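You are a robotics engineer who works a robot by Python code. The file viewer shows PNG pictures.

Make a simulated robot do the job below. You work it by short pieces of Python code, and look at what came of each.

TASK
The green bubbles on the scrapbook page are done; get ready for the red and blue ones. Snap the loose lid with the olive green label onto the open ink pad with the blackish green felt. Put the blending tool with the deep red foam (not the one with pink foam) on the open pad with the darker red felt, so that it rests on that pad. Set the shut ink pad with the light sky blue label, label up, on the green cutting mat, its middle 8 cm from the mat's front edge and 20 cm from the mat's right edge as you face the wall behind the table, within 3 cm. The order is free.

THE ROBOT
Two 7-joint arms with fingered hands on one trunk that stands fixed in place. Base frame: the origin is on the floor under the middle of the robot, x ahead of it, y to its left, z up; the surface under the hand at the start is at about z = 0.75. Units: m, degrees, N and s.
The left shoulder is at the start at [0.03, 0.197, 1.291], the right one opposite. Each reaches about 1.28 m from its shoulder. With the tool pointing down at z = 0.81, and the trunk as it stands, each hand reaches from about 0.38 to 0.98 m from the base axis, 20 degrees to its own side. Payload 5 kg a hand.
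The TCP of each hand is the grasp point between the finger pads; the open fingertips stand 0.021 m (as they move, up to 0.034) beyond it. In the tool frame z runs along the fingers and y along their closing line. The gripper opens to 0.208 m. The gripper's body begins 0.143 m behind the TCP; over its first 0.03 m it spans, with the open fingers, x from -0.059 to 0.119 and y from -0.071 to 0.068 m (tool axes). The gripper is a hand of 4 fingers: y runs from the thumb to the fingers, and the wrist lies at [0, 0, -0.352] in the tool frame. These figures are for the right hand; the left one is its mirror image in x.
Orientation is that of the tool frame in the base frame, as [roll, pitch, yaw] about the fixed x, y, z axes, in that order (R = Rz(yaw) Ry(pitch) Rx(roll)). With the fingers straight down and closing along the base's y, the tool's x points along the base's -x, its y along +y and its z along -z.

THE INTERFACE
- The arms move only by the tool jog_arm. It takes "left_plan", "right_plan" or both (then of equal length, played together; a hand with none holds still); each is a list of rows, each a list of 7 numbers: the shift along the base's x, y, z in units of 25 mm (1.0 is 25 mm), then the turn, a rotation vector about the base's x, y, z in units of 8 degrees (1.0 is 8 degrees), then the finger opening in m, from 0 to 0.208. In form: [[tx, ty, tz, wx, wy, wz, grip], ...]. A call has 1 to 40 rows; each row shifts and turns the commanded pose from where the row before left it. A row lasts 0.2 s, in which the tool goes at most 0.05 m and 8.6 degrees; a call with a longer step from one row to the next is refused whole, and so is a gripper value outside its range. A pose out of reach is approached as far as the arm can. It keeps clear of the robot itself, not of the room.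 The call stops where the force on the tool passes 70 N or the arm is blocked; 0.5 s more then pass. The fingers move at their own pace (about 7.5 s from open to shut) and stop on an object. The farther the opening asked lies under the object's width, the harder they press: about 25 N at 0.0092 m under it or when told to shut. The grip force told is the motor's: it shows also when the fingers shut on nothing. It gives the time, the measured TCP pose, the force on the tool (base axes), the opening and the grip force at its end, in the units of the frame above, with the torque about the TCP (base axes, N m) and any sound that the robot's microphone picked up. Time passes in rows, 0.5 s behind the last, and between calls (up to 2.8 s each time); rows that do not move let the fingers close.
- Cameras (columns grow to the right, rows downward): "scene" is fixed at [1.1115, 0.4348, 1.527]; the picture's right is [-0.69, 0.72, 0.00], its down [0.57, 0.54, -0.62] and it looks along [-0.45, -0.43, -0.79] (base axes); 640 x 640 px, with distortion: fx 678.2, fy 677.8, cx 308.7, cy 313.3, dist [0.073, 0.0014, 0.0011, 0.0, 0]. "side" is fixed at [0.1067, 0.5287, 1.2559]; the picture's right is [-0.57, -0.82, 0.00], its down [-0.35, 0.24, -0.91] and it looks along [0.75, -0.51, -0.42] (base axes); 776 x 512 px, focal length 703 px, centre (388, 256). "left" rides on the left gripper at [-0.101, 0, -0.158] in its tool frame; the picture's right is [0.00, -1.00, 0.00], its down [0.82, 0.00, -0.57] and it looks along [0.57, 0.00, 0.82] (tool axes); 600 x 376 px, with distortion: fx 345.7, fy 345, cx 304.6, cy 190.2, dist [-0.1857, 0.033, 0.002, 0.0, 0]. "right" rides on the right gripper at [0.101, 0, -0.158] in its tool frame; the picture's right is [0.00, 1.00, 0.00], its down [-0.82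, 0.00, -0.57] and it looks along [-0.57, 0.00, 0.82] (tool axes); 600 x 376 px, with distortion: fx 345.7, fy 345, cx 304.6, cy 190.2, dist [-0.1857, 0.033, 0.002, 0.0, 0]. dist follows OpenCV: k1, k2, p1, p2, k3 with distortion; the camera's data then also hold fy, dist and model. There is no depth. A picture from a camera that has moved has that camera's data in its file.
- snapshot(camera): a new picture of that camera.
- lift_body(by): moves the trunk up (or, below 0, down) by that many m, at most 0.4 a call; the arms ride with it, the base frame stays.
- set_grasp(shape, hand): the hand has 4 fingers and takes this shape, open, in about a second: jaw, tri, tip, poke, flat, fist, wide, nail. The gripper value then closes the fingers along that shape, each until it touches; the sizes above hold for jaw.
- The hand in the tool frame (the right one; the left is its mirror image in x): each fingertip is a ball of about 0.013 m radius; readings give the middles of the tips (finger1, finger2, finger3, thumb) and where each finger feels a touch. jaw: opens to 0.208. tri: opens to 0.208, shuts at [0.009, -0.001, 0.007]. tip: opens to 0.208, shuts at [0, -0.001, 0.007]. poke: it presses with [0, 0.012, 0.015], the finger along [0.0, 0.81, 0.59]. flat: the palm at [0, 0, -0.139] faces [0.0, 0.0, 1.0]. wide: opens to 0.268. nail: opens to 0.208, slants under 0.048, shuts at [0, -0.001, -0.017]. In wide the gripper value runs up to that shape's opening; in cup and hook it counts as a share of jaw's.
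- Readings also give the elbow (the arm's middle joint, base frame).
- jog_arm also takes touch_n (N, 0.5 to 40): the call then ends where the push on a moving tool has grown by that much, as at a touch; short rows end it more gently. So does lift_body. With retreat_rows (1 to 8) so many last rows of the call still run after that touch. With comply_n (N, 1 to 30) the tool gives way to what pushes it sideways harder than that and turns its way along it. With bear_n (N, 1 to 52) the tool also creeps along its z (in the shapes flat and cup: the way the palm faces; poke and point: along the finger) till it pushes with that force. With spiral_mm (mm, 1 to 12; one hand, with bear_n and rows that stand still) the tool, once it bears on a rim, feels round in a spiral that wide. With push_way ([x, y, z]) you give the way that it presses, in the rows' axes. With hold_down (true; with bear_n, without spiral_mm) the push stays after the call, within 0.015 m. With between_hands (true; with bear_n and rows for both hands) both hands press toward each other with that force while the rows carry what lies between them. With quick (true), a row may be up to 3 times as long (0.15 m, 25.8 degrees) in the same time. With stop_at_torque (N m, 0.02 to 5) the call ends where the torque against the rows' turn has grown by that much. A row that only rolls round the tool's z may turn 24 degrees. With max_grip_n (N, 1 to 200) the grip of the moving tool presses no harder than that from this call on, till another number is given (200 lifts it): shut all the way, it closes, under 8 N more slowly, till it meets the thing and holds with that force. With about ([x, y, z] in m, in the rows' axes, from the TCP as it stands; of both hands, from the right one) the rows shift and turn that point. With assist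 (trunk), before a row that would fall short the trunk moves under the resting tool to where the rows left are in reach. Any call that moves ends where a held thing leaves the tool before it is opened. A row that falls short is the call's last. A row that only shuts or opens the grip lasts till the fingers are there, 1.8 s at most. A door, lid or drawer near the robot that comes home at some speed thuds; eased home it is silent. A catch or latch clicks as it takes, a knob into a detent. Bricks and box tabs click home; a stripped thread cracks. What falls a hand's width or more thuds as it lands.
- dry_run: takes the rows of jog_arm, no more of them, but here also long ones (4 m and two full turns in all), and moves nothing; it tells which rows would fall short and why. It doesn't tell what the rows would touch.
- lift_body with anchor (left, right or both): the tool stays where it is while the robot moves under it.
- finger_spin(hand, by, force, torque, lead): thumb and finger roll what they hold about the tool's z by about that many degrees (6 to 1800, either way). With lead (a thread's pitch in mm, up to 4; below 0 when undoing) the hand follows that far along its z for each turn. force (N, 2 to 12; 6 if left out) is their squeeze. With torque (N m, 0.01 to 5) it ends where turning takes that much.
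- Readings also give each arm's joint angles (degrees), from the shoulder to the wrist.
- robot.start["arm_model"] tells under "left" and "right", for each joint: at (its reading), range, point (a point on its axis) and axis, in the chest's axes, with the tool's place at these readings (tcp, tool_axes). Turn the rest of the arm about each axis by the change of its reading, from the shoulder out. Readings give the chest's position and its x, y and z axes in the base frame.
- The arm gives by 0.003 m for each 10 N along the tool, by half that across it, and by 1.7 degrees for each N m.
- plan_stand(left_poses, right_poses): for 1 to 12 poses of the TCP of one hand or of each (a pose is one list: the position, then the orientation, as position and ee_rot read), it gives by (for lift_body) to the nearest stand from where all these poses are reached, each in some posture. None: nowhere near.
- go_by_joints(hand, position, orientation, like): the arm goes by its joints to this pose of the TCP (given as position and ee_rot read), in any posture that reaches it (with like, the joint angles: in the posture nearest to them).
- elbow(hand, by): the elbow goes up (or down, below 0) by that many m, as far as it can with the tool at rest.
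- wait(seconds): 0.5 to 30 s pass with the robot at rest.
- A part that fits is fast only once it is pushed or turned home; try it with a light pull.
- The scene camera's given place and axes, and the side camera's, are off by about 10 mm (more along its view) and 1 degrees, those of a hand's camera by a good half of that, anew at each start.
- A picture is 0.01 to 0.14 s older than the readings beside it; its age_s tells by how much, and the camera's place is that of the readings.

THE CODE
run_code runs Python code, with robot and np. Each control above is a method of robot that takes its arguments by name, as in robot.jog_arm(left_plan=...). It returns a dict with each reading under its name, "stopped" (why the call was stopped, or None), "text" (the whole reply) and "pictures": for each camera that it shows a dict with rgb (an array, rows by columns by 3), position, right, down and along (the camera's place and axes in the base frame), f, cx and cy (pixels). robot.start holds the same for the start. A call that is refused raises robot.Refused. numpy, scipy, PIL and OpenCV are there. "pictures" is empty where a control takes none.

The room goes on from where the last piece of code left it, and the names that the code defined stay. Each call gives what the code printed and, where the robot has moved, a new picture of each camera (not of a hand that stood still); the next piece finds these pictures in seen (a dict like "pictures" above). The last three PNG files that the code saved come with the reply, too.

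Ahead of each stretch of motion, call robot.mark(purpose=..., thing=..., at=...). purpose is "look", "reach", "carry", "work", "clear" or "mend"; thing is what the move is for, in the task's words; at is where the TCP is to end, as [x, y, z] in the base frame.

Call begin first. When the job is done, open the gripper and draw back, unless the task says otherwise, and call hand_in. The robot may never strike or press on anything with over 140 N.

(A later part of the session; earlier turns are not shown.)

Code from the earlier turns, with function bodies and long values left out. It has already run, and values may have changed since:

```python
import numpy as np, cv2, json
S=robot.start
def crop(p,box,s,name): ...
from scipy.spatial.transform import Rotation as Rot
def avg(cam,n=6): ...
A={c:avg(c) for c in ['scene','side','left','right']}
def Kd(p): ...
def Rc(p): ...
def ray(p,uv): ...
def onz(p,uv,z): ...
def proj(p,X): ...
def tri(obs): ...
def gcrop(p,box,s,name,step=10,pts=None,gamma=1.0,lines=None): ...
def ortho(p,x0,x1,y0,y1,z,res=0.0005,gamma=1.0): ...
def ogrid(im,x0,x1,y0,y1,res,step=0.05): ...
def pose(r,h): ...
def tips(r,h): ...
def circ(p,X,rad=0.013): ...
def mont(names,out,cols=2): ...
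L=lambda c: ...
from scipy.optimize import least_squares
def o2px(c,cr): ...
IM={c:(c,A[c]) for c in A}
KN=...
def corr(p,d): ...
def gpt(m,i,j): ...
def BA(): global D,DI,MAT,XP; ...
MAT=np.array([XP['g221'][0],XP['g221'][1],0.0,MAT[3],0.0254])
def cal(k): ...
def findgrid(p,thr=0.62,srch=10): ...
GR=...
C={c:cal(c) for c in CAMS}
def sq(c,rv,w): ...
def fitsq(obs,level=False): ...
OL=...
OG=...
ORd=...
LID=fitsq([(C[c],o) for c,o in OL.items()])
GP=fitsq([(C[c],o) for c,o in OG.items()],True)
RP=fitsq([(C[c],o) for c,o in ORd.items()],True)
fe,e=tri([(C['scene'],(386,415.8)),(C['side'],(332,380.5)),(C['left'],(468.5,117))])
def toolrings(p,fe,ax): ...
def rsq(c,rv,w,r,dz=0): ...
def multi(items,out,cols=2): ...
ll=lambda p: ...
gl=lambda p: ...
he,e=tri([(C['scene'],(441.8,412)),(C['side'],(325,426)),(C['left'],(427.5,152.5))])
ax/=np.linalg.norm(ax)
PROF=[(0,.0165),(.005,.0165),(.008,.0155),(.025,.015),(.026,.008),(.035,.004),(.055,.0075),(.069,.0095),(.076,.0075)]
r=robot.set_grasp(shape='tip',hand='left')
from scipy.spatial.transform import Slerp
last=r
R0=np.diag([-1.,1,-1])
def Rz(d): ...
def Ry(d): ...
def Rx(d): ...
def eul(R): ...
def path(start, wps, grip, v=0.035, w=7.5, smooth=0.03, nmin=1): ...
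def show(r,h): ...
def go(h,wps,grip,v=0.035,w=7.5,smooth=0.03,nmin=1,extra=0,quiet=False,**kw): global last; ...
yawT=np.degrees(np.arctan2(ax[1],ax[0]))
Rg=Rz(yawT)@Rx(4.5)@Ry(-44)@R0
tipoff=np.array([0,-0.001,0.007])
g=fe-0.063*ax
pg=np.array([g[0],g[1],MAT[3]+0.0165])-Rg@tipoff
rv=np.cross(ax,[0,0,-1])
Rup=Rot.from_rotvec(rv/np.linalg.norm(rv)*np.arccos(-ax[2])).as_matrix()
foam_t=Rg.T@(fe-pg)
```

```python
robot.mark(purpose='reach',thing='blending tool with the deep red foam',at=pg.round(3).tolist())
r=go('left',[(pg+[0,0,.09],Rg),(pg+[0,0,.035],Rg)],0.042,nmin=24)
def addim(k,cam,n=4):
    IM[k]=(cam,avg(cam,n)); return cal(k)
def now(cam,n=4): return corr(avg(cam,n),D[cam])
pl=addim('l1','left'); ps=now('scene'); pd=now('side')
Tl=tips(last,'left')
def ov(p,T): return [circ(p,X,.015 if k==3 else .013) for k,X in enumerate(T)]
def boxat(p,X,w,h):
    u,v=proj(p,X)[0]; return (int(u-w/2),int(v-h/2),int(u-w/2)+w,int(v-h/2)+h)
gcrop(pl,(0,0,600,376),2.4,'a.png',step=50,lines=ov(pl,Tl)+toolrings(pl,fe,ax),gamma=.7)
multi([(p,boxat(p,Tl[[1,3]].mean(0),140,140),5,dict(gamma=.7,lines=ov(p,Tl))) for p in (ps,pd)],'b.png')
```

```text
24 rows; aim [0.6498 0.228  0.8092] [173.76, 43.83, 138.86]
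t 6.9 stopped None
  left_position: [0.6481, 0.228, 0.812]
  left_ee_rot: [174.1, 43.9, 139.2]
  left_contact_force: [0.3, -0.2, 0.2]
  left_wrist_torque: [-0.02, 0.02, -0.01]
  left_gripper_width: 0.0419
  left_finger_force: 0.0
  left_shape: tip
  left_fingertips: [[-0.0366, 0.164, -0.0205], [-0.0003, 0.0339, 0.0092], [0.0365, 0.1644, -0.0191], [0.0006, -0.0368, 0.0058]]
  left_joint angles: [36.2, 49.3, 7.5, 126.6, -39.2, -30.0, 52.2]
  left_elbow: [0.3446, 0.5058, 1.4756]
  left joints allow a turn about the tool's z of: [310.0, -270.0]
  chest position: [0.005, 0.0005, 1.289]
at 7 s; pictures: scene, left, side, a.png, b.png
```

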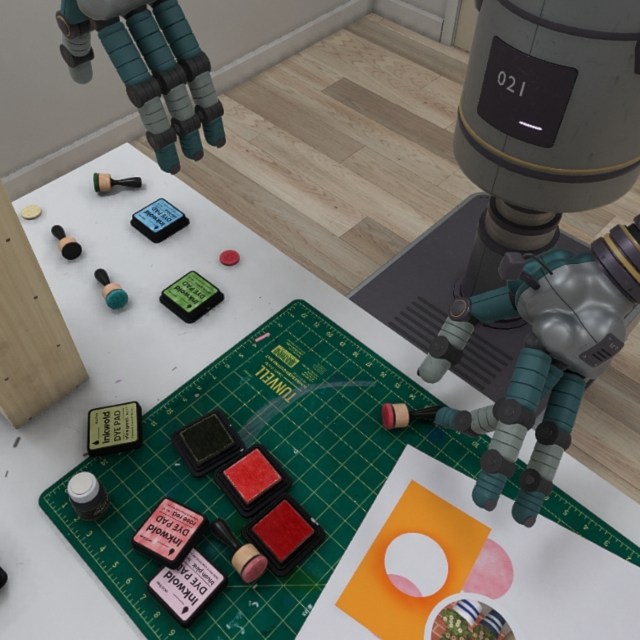

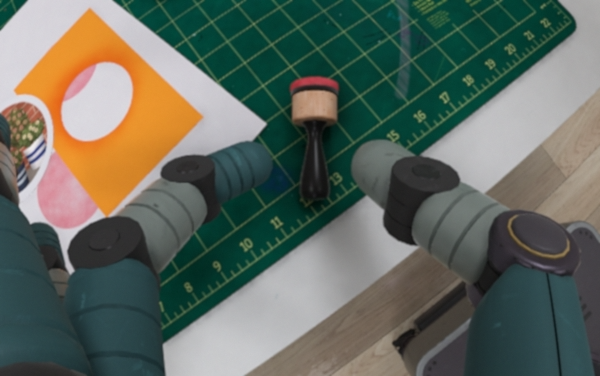

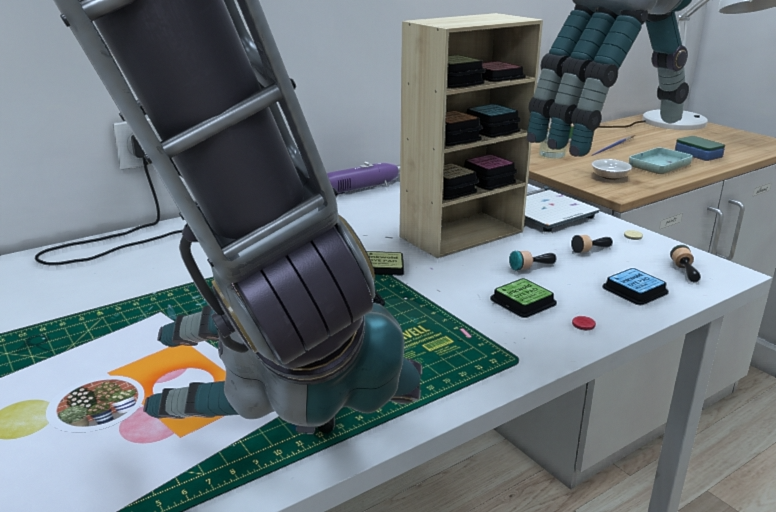

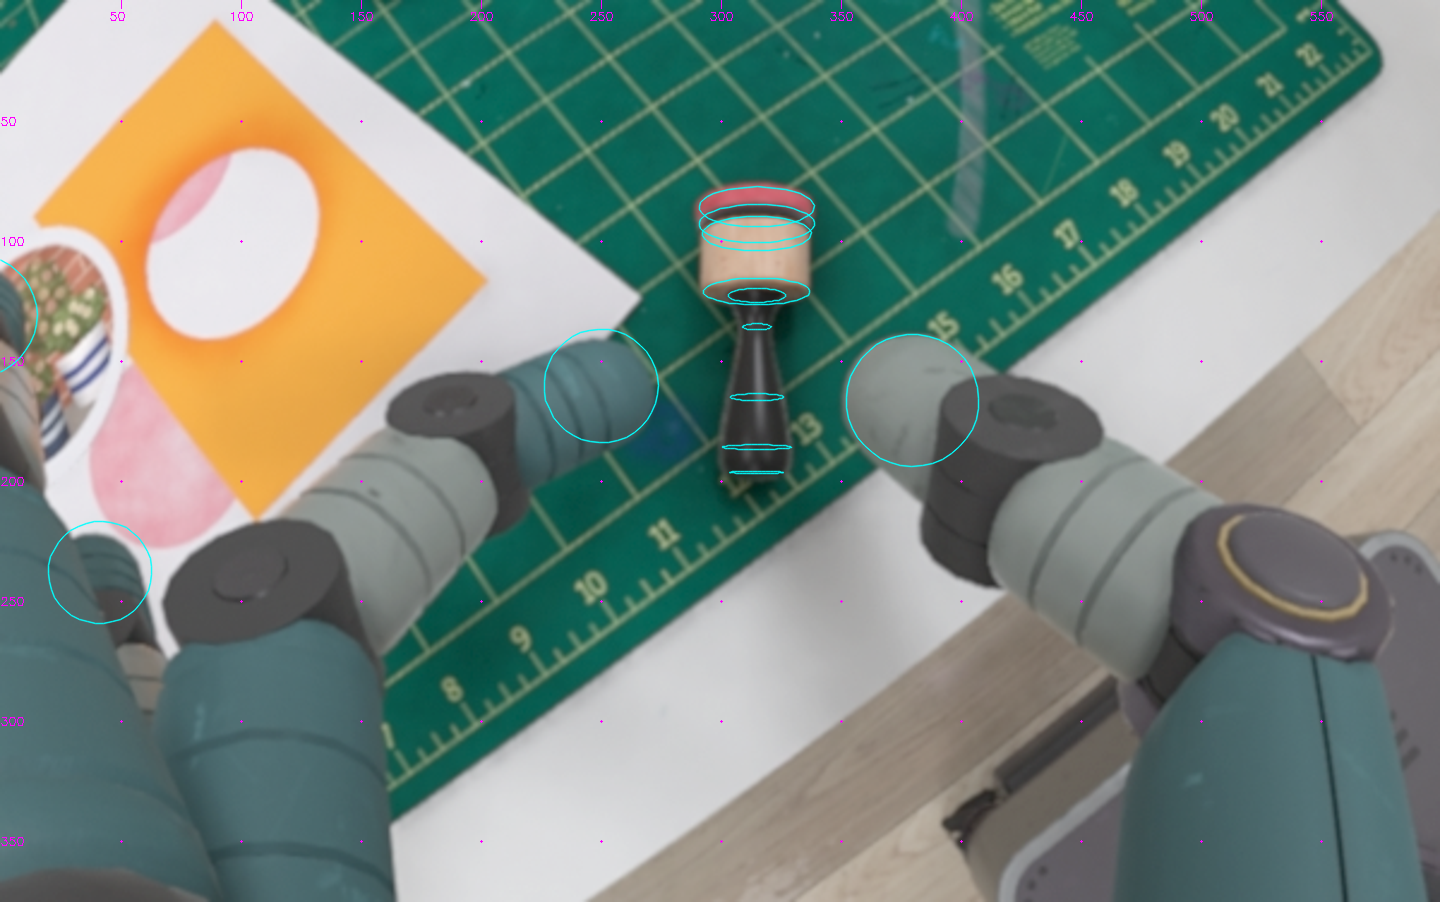

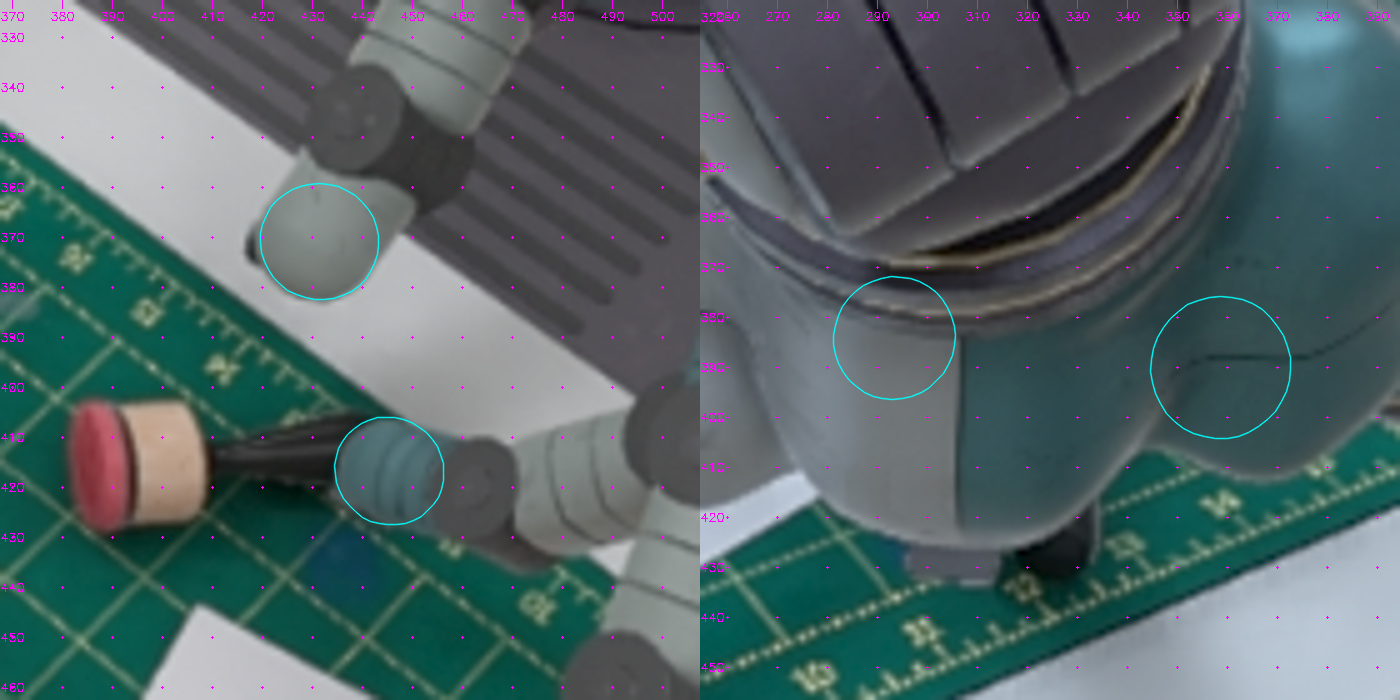

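```python
s=robot.snapshot(camera='left'); print(s.keys(), s.get('left_position'), s['pictures']['left']['position'], last['pictures']['left']['position'] if last['pictures'] else None)
GR.append(('l1',*findgrid(cal('l1')))); print(len(GR[-1][1]))
KN+= [('scene',Tl[3],(431,371),1.5),('scene',Tl[1],(445.3,417),1.5)]
BA()
g=fe-0.064*ax
pg=np.array([g[0],g[1],MAT[3]+0.0165])-Rg@np.array([0,-0.0005,0.0075])
rows=path(pose(last,'left'),[(pg+[0,0,.012],Rg)],0.036,v=.005,smooth=0)+[[0,0,-.002/.025,0,0,0,.036]]*7+[[0,0,.001/.025,0,0,0,.036]]
last=robot.jog_arm(left_plan=rows,touch_n=2.5,retreat_rows=1); show(last,'left'); print(pg,g,tips(last,'left'))
```

```text
dict_keys(['stopped', 'text', 'taken', 'pictures']) None [0.6118 0.2411 0.9944] None
35
scene [ 6.6 -6.9  3.1] [ 1.53 -0.17 -0.29]
side [ 4.9  1.6 -2.6] [-0.23  0.27 -0.13]
left [-3.5  3.2  6.9] [ 0.04  0.43 -0.2 ]
right [-0.1 -1.2 12.1] [ 0.17 -0.43 -0.12]
mat [ 0.65947 -0.01716  0.00088  0.75282  0.02543] rms [0.61, 0.46, 0.44, 0.23]
sd [0.0006 0.0007 0.002  0.0008 0.    ]
t 10.6 stopped None
  left_position: [0.6494, 0.2298, 0.7794]
  left_ee_rot: [173.5, 44.0, 138.5]
  left_contact_force: [0.4, 0.3, -0.2]
  left_wrist_torque: [0.0, 0.0, 0.01]
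  left_gripper_width: 0.0355
  left_finger_force: 0.1
  left_shape: tip
  left_fingertips: [[-0.0375, 0.1648, -0.0203], [-0.0006, 0.0324, 0.0092], [0.0378, 0.1652, -0.0203], [-0.0002, -0.0329, 0.0057]]
  left_joint angles: [36.7, 53.2, 6.7, 124.2, -39.8, -31.5, 50.4]
  left_elbow: [0.3612, 0.5112, 1.4444]
  left joints allow a turn about the tool's z of: [310.0, -270.0]
  a touch in row 13; it went on from row 15
  chest position: [0.0051, 0.0006, 1.2889]
[0.64843684 0.22839811 0.77474046] [0.65256291 0.22521619 0.76299425] [[0.75637875 0.35071015 0.83337834]
 [0.6745917  0.25188498 0.77587979]
 [0.71605039 0.38692032 0.78110314]
 [0.63315939 0.20138456 0.77278595]]
at 11 s; pictures: scene, left, side
```

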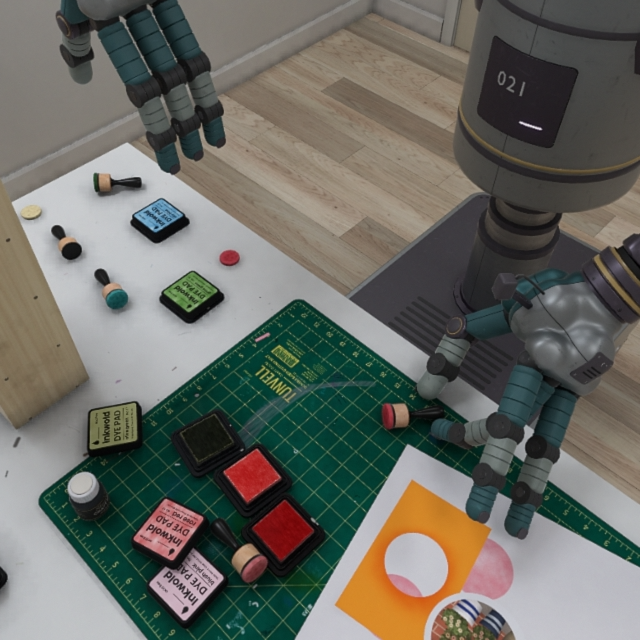

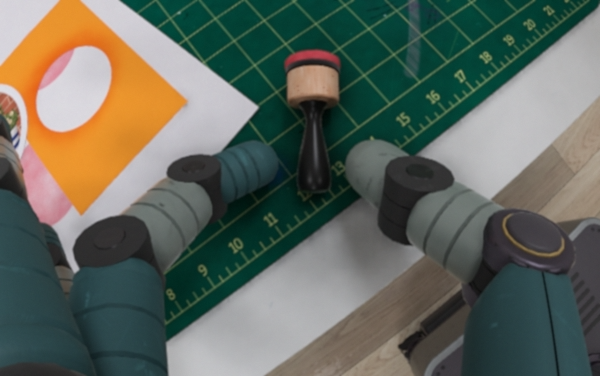

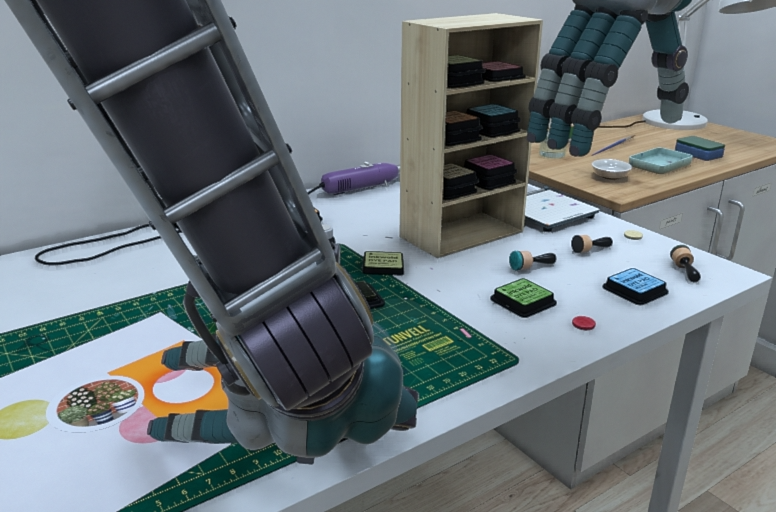

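```python
print(last['text'])
pl=addim('l2','left'); ps=now('scene',6); pd=now('side')
Tl=tips(last,'left')
gcrop(pl,(150,30,480,260),4.4,'a.png',step=20,lines=ov(pl,Tl)+toolrings(pl,fe,ax),gamma=.6)
gcrop(ps,(370,320,560,560),6,'b.png',step=20,lines=ov(ps,Tl),gamma=.6)
gcrop(pd,(130,320,250,460),8,'c.png',step=20,lines=ov(pd,Tl),gamma=.6)
```

```text
time: 10.6
left_position: [0.6494, 0.2298, 0.7794]
left_ee_rot: [173.5, 44.0, 138.5]
left_contact_force: [0.4, 0.3, -0.2]
left_wrist_torque: [0.0, 0.0, 0.01]
left_gripper_width: 0.0355
left_finger_force: 0.1
left_shape: tip
left_fingertips: [[-0.0375, 0.1648, -0.0203], [-0.0006, 0.0324, 0.0092], [0.0378, 0.1652, -0.0203], [-0.0002, -0.0329, 0.0057]]
left_joint angles: [36.7, 53.2, 6.7, 124.2, -39.8, -31.5, 50.4]
left_elbow: [0.3612, 0.5112, 1.4444]
right_position: [0.7021, -0.2724, 1.0161]
right_ee_rot: [-179.9, 0.0, 179.9]
right_contact_force: [-0.8, -0.4, -0.3]
right_wrist_torque: [-0.02, 0.01, 0.01]
right_gripper_width: 0.2077
right_finger_force: 0.1
right_shape: jaw
right_fingertips: [[0.0371, 0.115, 0.009], [-0.0003, 0.116, 0.0088], [-0.0371, 0.1163, 0.0094], [0.0002, -0.1196, 0.0061]]
right_joint angles: [-3.5, 35.6, -10.0, 96.8, -19.3, 47.9, -81.6]
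right_elbow: [0.3418, -0.3115, 1.6376]
left joints allow a turn about the tool's z of: [310.0, -270.0]
a touch in row 13; it went on from row 15
trunk travel left (down, up): [-0.143, 0.347]
chest position: [0.0051, 0.0006, 1.2889]
chest axes: [[1.0, 0.0, -0.004], [0.0, 1.0, -0.0006], [0.004, 0.0006, 1.0]]
at 11 s; pictures: a.png, b.png, c.png
```

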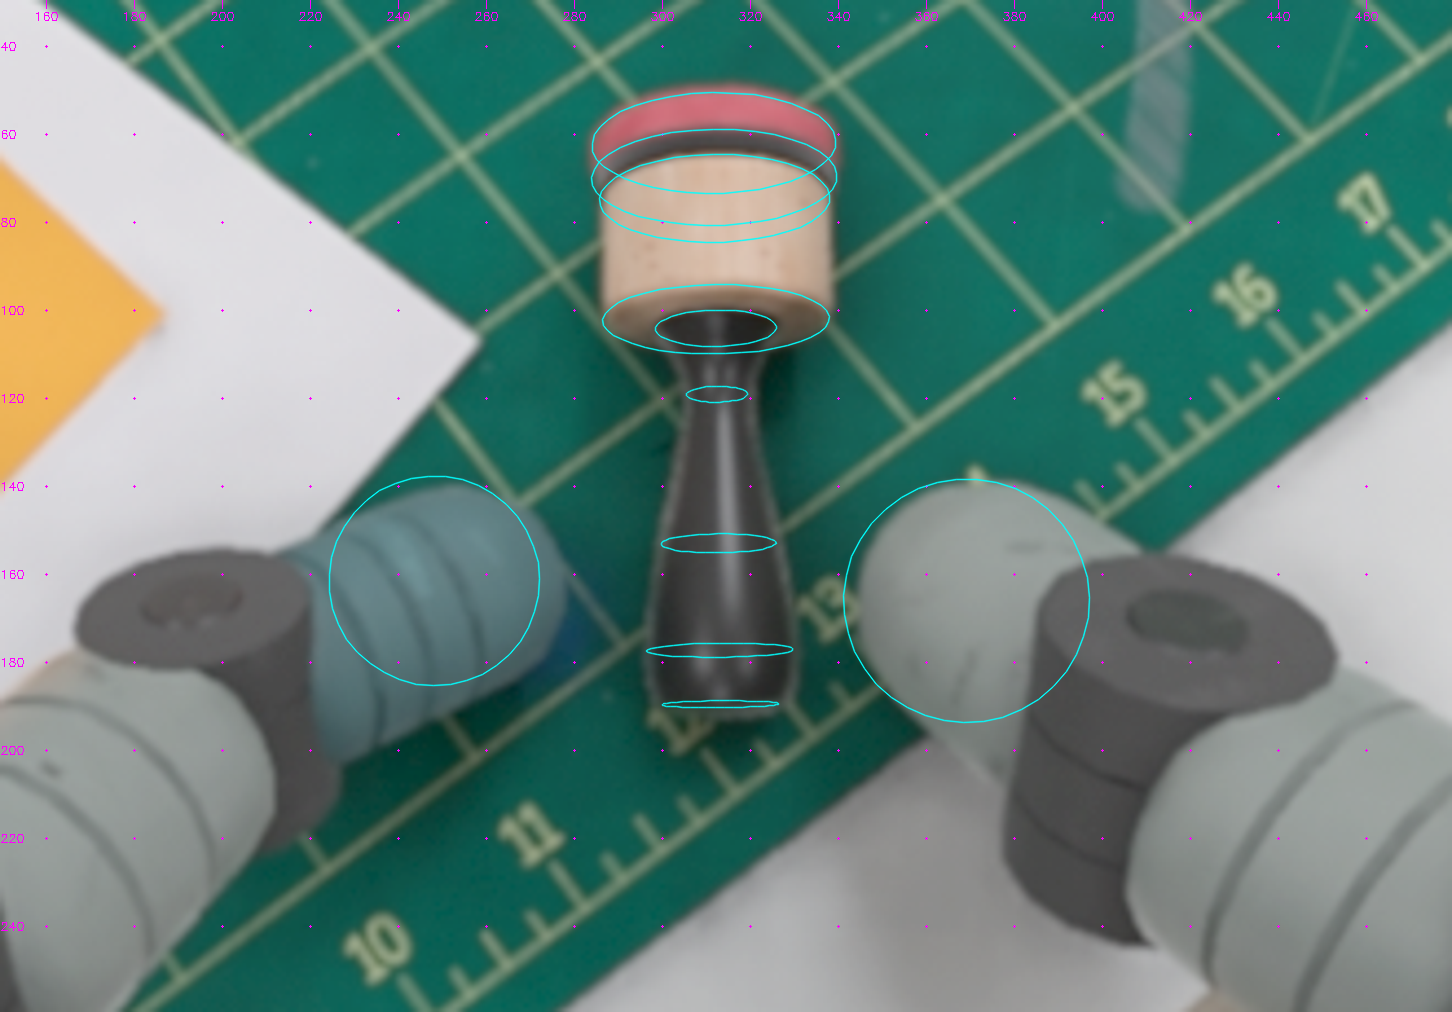

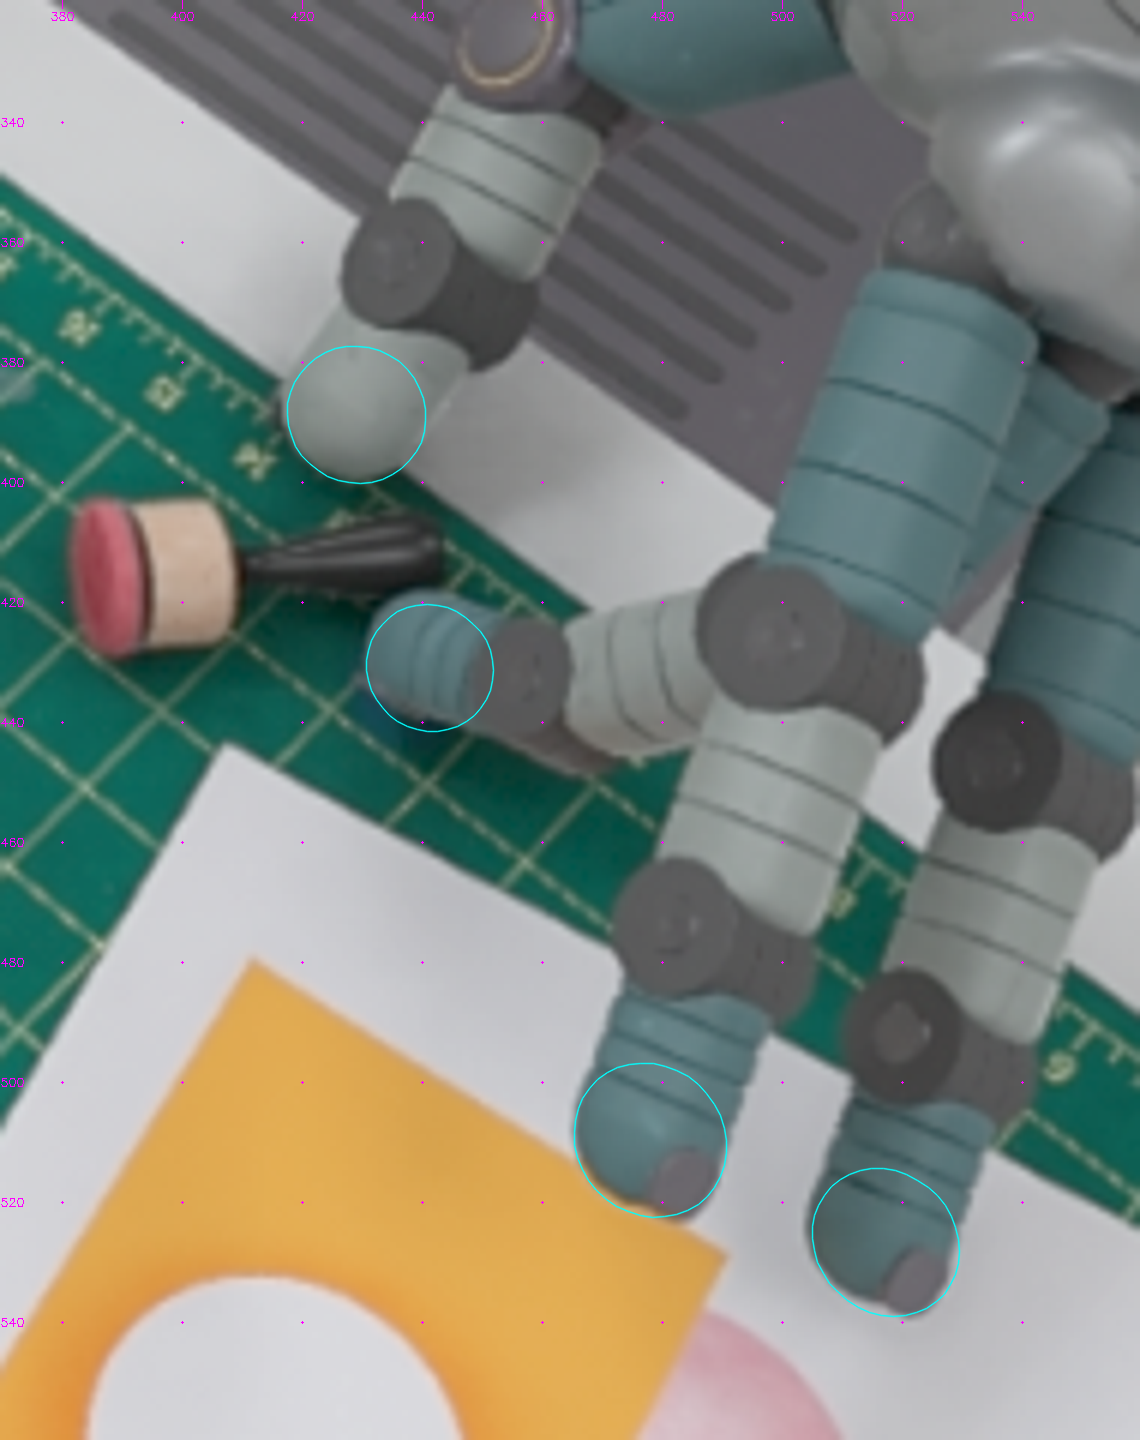

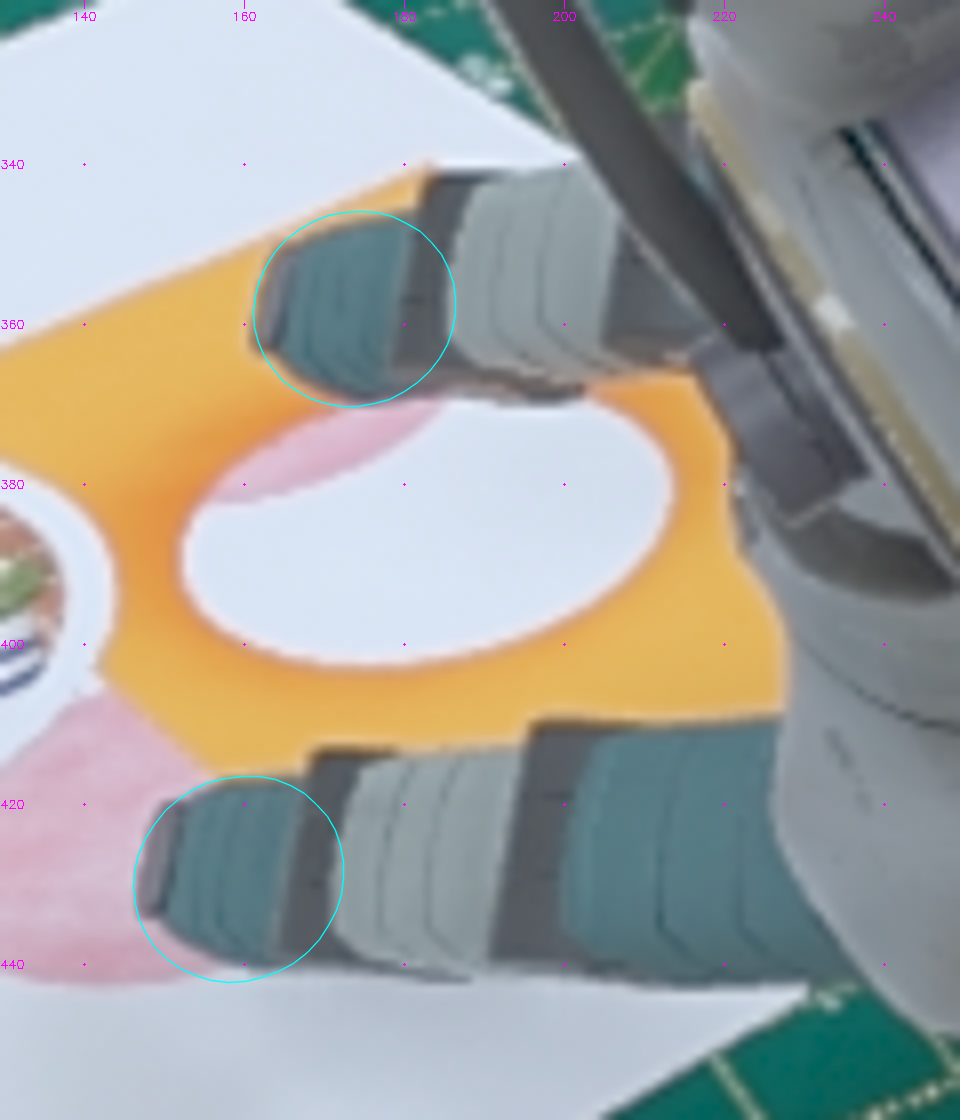

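```python
def rel(r,h,p):
    t,R=pose(r,h); return (R.T@(p['position']-t)).round(4), eul(R.T@Rc(p))
print(rel(S,'left',S['pictures']['left']),rel(S,'left',A['left']))
print(rel(S,'right',S['pictures']['right']))
print(rel(r,'left',IM['l1'][1]))
print(rel(last,'left',IM['l2'][1]),rel(last,'left',seen['left']))
print(robot.snapshot(camera='left')['text'])
d=robot.dry_run(left_plan=[[0,0,0,0,0,0,.036]]); print(d)
GR.append(('l2',*findgrid(cal('l2')))); print(len(GR[-1][1])); BA(); print({k:(v*1000).round(1) for k,v in DI.items()})
```

```text
(array([-0.1022,  0.0013, -0.1569]), [-34.81, 0.05, -90.24]) (array([-0.1022,  0.0013, -0.1569]), [-34.81, 0.05, -90.24])
(array([ 0.1016,  0.0006, -0.1567]), [-34.66, -0.02, 90.08])
(array([-0.1005,  0.0023, -0.157 ]), [-34.8, -0.01, -90.32])
(array([-1.013e-01,  1.000e-04, -1.571e-01]), [-34.85, 0.09, -90.11]) (array([-1.013e-01,  1.000e-04, -1.571e-01]), [-34.85, 0.09, -90.11])
taken
{'stopped': None, 'text': 'every row is in reach\nleft fingertips at the last pose, as now bent (base frame): [[0.757, 0.349, 0.834], [0.673, 0.25, 0.776], [0.717, 0.385, 0.782], [0.633, 0.2, 0.773]]', 'every row is in reach': '', 'left fingertips at the last pose, as now bent (base frame)': [[0.757, 0.349, 0.834], [0.673, 0.25, 0.776], [0.717, 0.385, 0.782], [0.633, 0.2, 0.773]], 'pictures': {}}
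20
scene [ 6.6 -6.8  3. ] [ 1.53 -0.18 -0.29]
side [ 4.9  1.6 -2.8] [-0.23  0.27 -0.13]
left [-3.8  3.2  7.1] [ 0.07  0.45 -0.2 ]
right [-0.2 -1.2 12.1] [ 0.17 -0.44 -0.12]
mat [ 0.65947 -0.01718  0.00096  0.75272  0.02544] rms [0.58, 0.46, 0.44, 0.22]
sd [0.0006 0.0007 0.0019 0.0008 0.    ]
{'left': array([-0.2,  0.4, -0.3, -1.3, -0.3, -0.3]), 'right': array([-0. , -0. ,  0.1,  0.2, -0.5, -0.1]), 'l1': array([ 0.3, -0.2,  0.4,  0.7,  0.6, -0.1]), 'l2': array([-0.1, -0.1,  0. ,  0.6,  0.2,  0.1])}
at 11 s; pictures: scene, side
```

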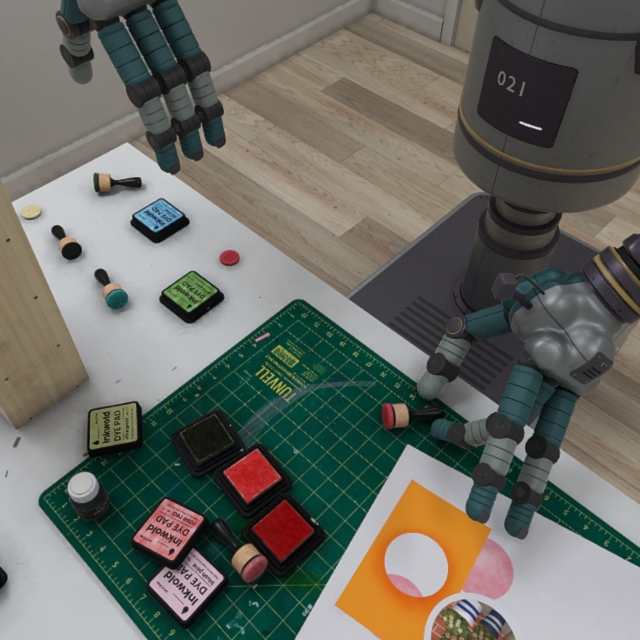

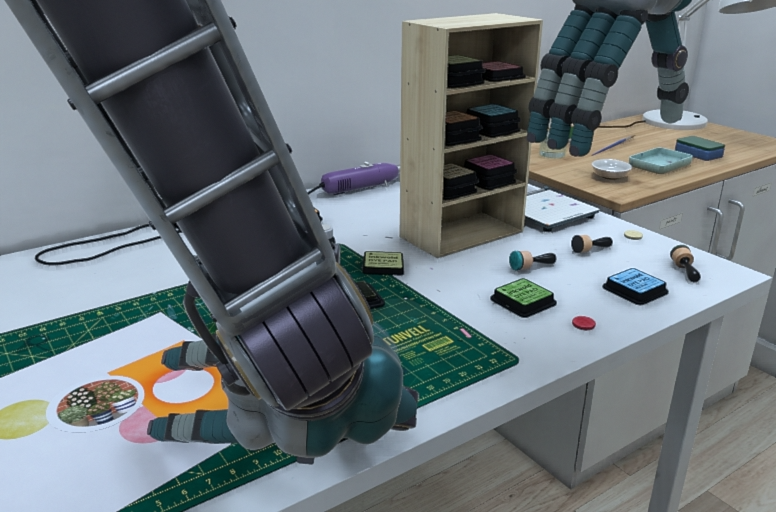

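```python
p,R=pose(last,'left'); th=tips(last,'left')[3]-p
ah=np.array([ax[0],ax[1],0]);ah/=np.linalg.norm(ah)
w=(-2.6*ah/8/3).tolist()
rows=[[0,0,-.0002/.025,*w,.028]]*3+[[0,0,0,0,0,0,0.0]]*3
last=robot.jog_arm(left_plan=rows,about=th.tolist(),max_grip_n=9); show(last,'left'); print(tips(last,'left'))
```

```text
t 13.7 stopped None
  left_position: [0.6501, 0.2307, 0.7806]
  left_ee_rot: [175.5, 44.2, 140.1]
  left_contact_force: [1.5, -0.9, 8.6]
  left_mean force: [0.9, 0.21, 6.45]
  left_wrist_torque: [0.61, -0.32, 0.01]
  left_gripper_width: 0.0095
  left_finger_force: 5.1
  left_shape: tip
  left_fingertips: [[-0.0375, 0.1332, 0.0015], [-0.0005, 0.0114, 0.0068], [0.0369, 0.1406, -0.0033], [-0.0006, -0.0202, 0.0048]]
  left_touch: [-, [0.0063, 0.0043, 0.0107], -, [0.0065, -0.0106, 0.01]]
  left_joint angles: [38.3, 53.0, 8.2, 123.4, -41.8, -29.3, 52.6]
  left_elbow: [0.358, 0.519, 1.4445]
  left joints allow a turn about the tool's z of: [310.0, -270.0]
  chest position: [0.0046, 0.0002, 1.289]
[[0.75118808 0.31942166 0.8131639 ]
 [0.66115453 0.23696652 0.77672985]
 [0.71188958 0.36140557 0.76514161]
 [0.6411612  0.21241536 0.77645152]]
at 14 s; pictures: scene, left, side
```

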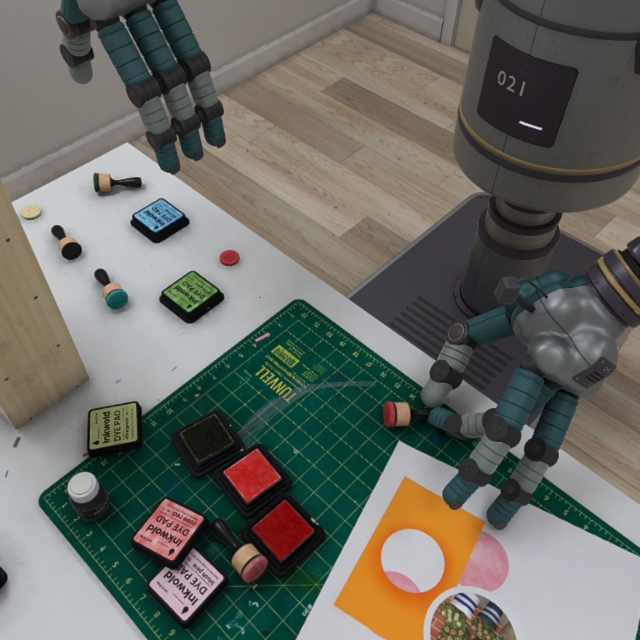

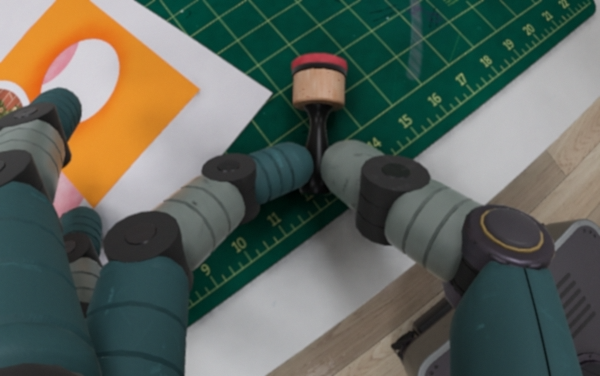

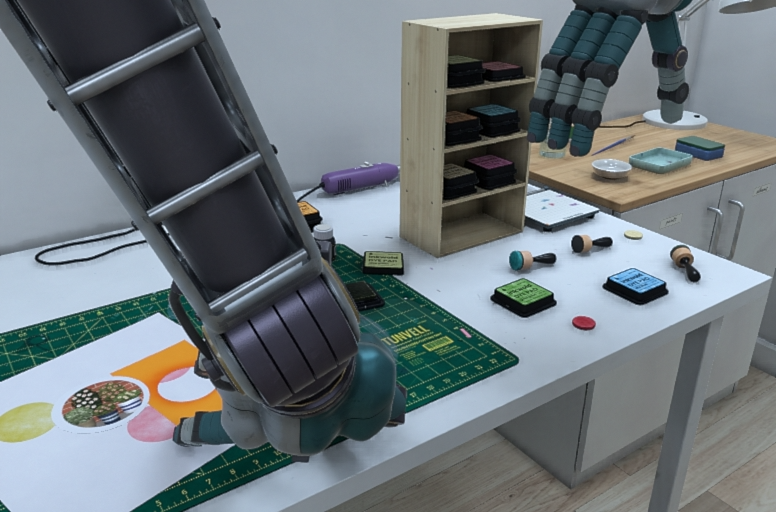

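```python
def cpose(h,pic):
    Rtc=np.array([[0,-1,0],[.8211,0,-.5708],[.5708,0,.8211]]).T if h=='left' else np.array([[0,1,0],[-.8211,0,-.5708],[-.5708,0,.8211]]).T
    R=Rc(pic)@Rtc.T; u,_,v=np.linalg.svd(R);R=u@v
    return np.array(pic['position'])-R@np.array([-.1013 if h=='left' else .1013,0,-.1573]),R
Rg=Rz(yawT)@Rx(4.5)@Ry(-24)@R0
pg=np.array([g[0],g[1],MAT[3]+0.0235])-Rg@np.array([0,-0.0015,0.0075])
for q in [[0,-.025,.006],[0,.022,.008],[.037,.133,.0015]]: print((pg+Rg@q).round(4))
robot.mark(purpose='mend',thing='blending tool with the deep red foam',at=pg.round(3).tolist())
r=go('left',[(pg+[0,0,.002],Rg)],0.034,w=4,nmin=6)
pl=addim('l3','left'); ps=now('scene',6)
print(cpose('left',IM['l3'][1])[0])
Tl=tips(last,'left'); print(Tl)
gcrop(pl,(150,0,480,230),4,'a.png',step=20,lines=ov(pl,Tl)+toolrings(pl,fe,ax),gamma=.6)
gcrop(ps,(370,360,490,460),8,'b.png',step=10,lines=ov(ps,Tl)+toolrings(ps,fe,ax),gamma=.6)
```

```text
[0.638  0.2067 0.7757]
[0.6668 0.2439 0.7776]
[0.7043 0.3549 0.7772]
7 rows; aim [0.6507 0.2278 0.7852] [175.08, 23.92, 141.19]
t 17.5 stopped None
  left_position: [0.6508, 0.2244, 0.7822]
  left_ee_rot: [176.5, 23.8, 141.9]
  left_contact_force: [-0.2, 0.1, -0.6]
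  left_wrist_torque: [0.01, 0.03, -0.02]
  left_gripper_width: 0.0343
  left_finger_force: 0.1
  left_shape: tip
  left_fingertips: [[-0.0372, 0.1639, -0.0202], [0.0, 0.0299, 0.0085], [0.0369, 0.1634, -0.0192], [0.0001, -0.0312, 0.0055]]
  left_joint angles: [12.0, 48.5, -6.6, 120.4, -18.1, -11.7, 51.9]
  left_elbow: [0.4067, 0.376, 1.5308]
  left joints allow a turn about the tool's z of: [320.0, -260.0]
  chest position: [0.0054, 0.0, 1.2889]
[0.64963574 0.22549791 0.78402768]
[[0.76818682 0.33867784 0.82481455]
 [0.67164974 0.24663577 0.77610747]
 [0.71489019 0.37991112 0.79397066]
 [0.63406778 0.19837287 0.77539402]]
at 18 s; pictures: scene, left, side, a.png, b.png
```

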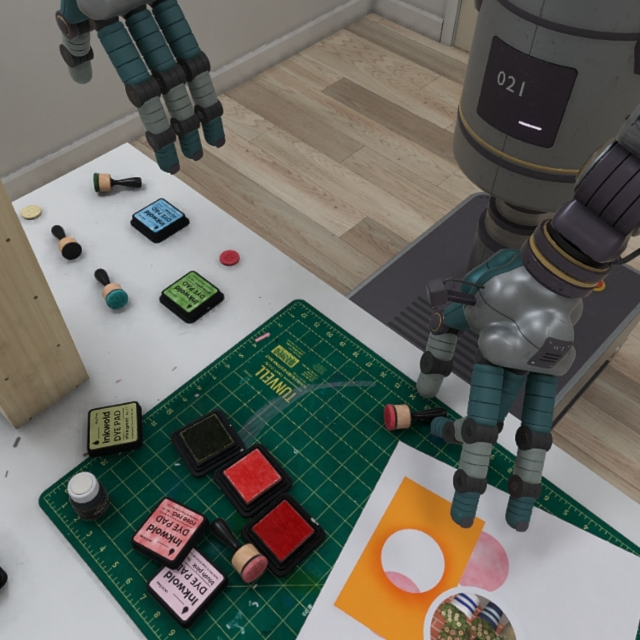

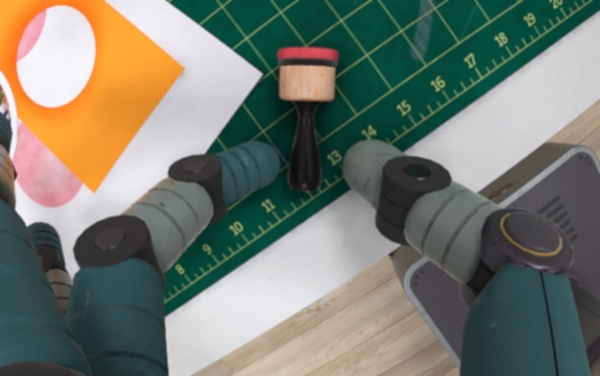

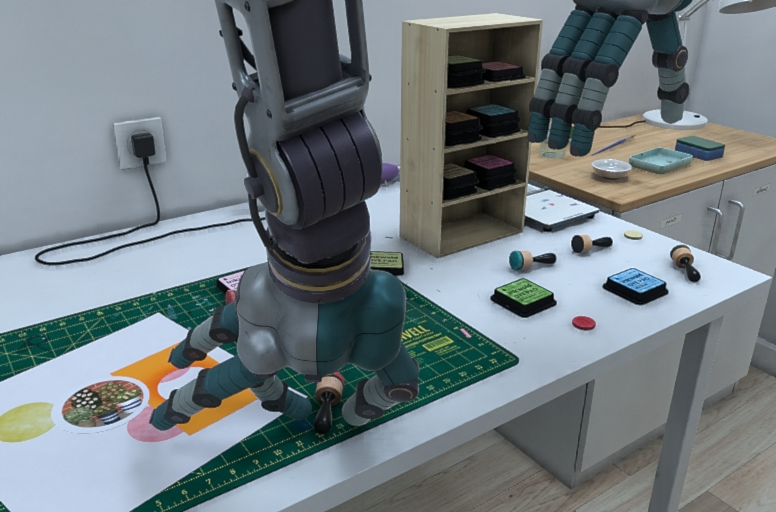

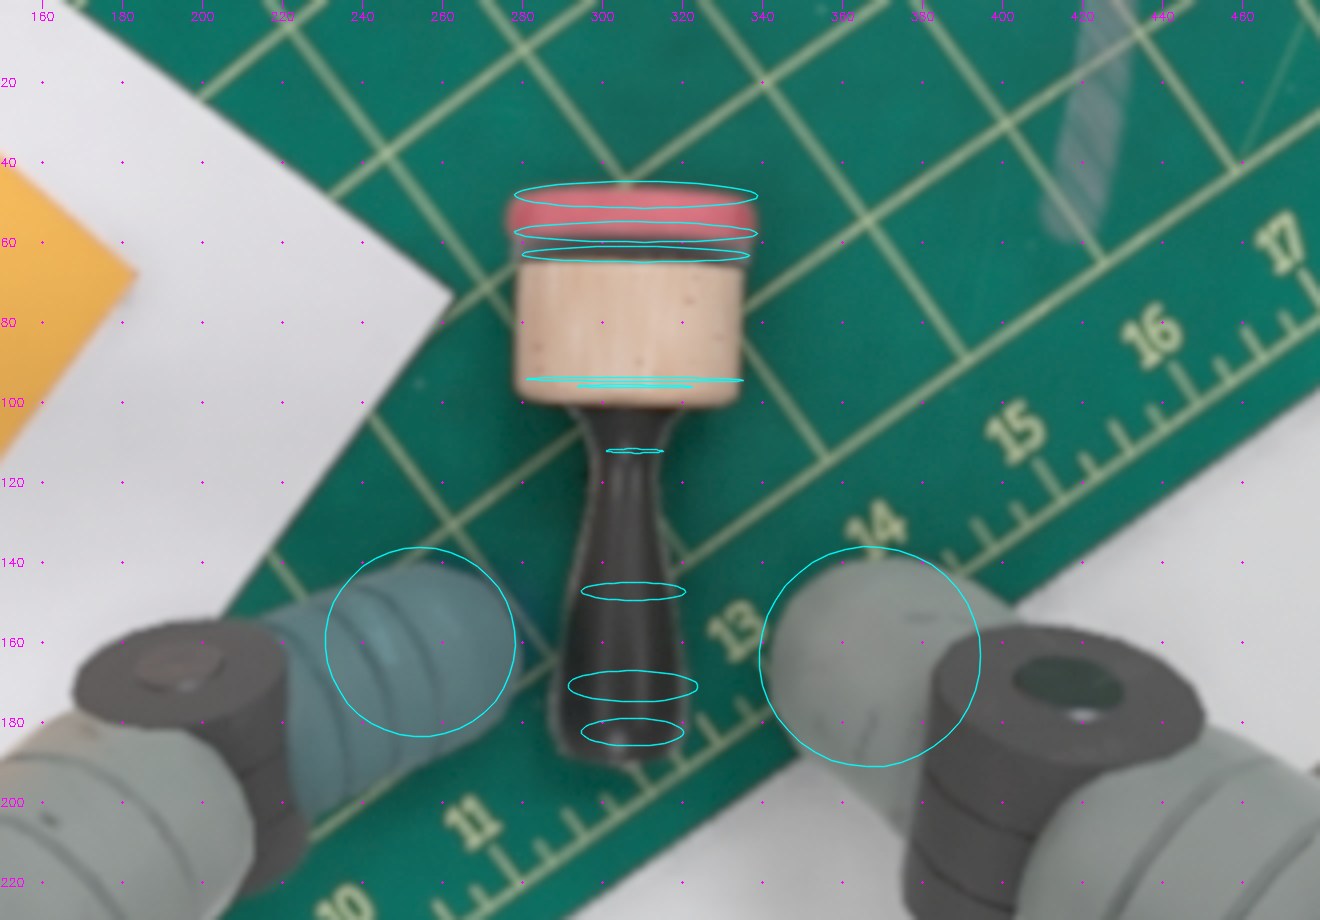

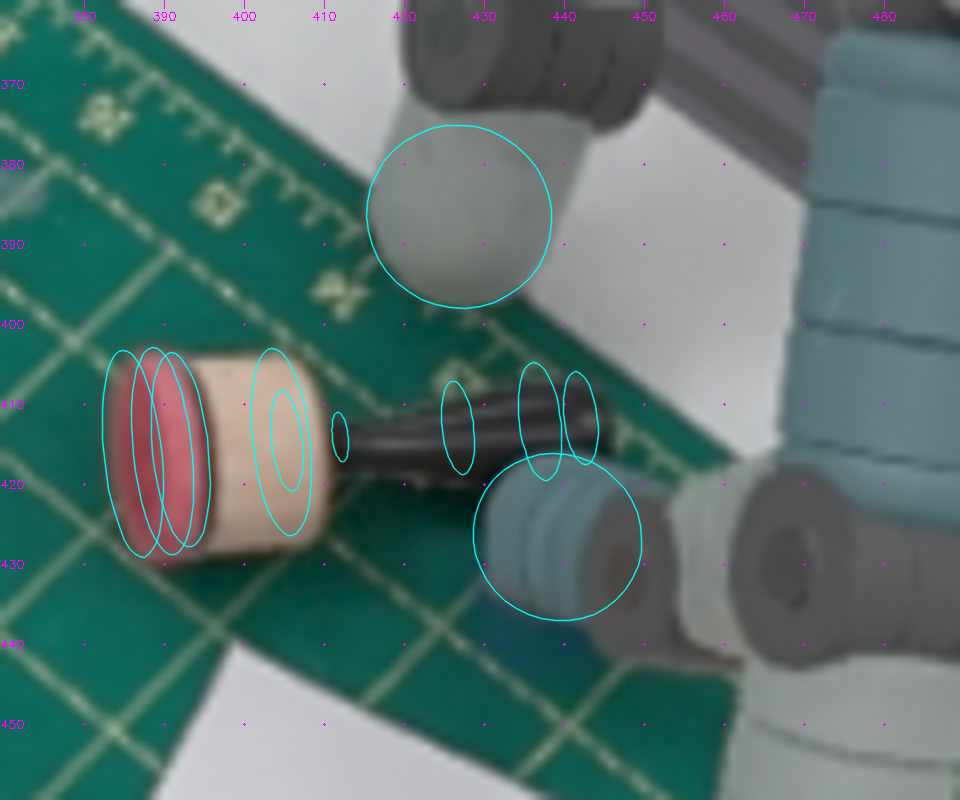

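```python
p,R=pose(last,'left'); yh=np.array([-ah[1],ah[0],0])
d=(0.004*yh-0.0015*ah)/2/.025
rows=[[d[0],d[1],-.001/.025,0,0,0,.030]]*2+[[0,0,-.001/.025,0,0,0,.030]]*8
last=robot.jog_arm(left_plan=rows,touch_n=3); show(last,'left'); print(tips(last,'left'))
print(cpose('left',robot.snapshot(camera='left')['pictures']['left'])[0])
```

```text
t 19.1 stopped stopped in row 5 (left hand): the force on the tool changed by as much as was asked; the commanded pose now lies on the row's line, as far along as the tool got
  left_position: [0.6517, 0.2301, 0.78]
  left_ee_rot: [176.5, 23.8, 141.9]
  left_contact_force: [-0.6, -1.3, 1.8]
  left_wrist_torque: [-0.04, 0.01, 0.02]
  left_gripper_width: 0.0289
  left_finger_force: 0.1
  left_shape: tip
  left_fingertips: [[-0.0371, 0.1635, -0.0186], [-0.0003, 0.027, 0.0076], [0.0371, 0.16, -0.0151], [-0.0002, -0.0301, 0.0058]]
  left_touch: [-, -, -, [0.0097, -0.0346, 0.0241]]
  left_joint angles: [12.8, 48.6, -6.3, 120.0, -18.5, -11.4, 51.7]
  left_elbow: [0.4057, 0.378, 1.526]
  left joints allow a turn about the tool's z of: [320.0, -260.0]
  chest position: [0.0054, 0.0, 1.2889]
  stopped in row 5 (left hand): the force on the tool changed by as much as was asked; the commanded pose now lies on the row's line, as far along as the tool got
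[[0.76934364 0.34379323 0.82109065]
 [0.67071672 0.25002491 0.77468848]
 [0.71507212 0.38217973 0.7877557 ]
 [0.63594632 0.20472409 0.77310255]]
[0.65135819 0.22922465 0.78186133]
at 19 s; pictures: scene, left, side
```

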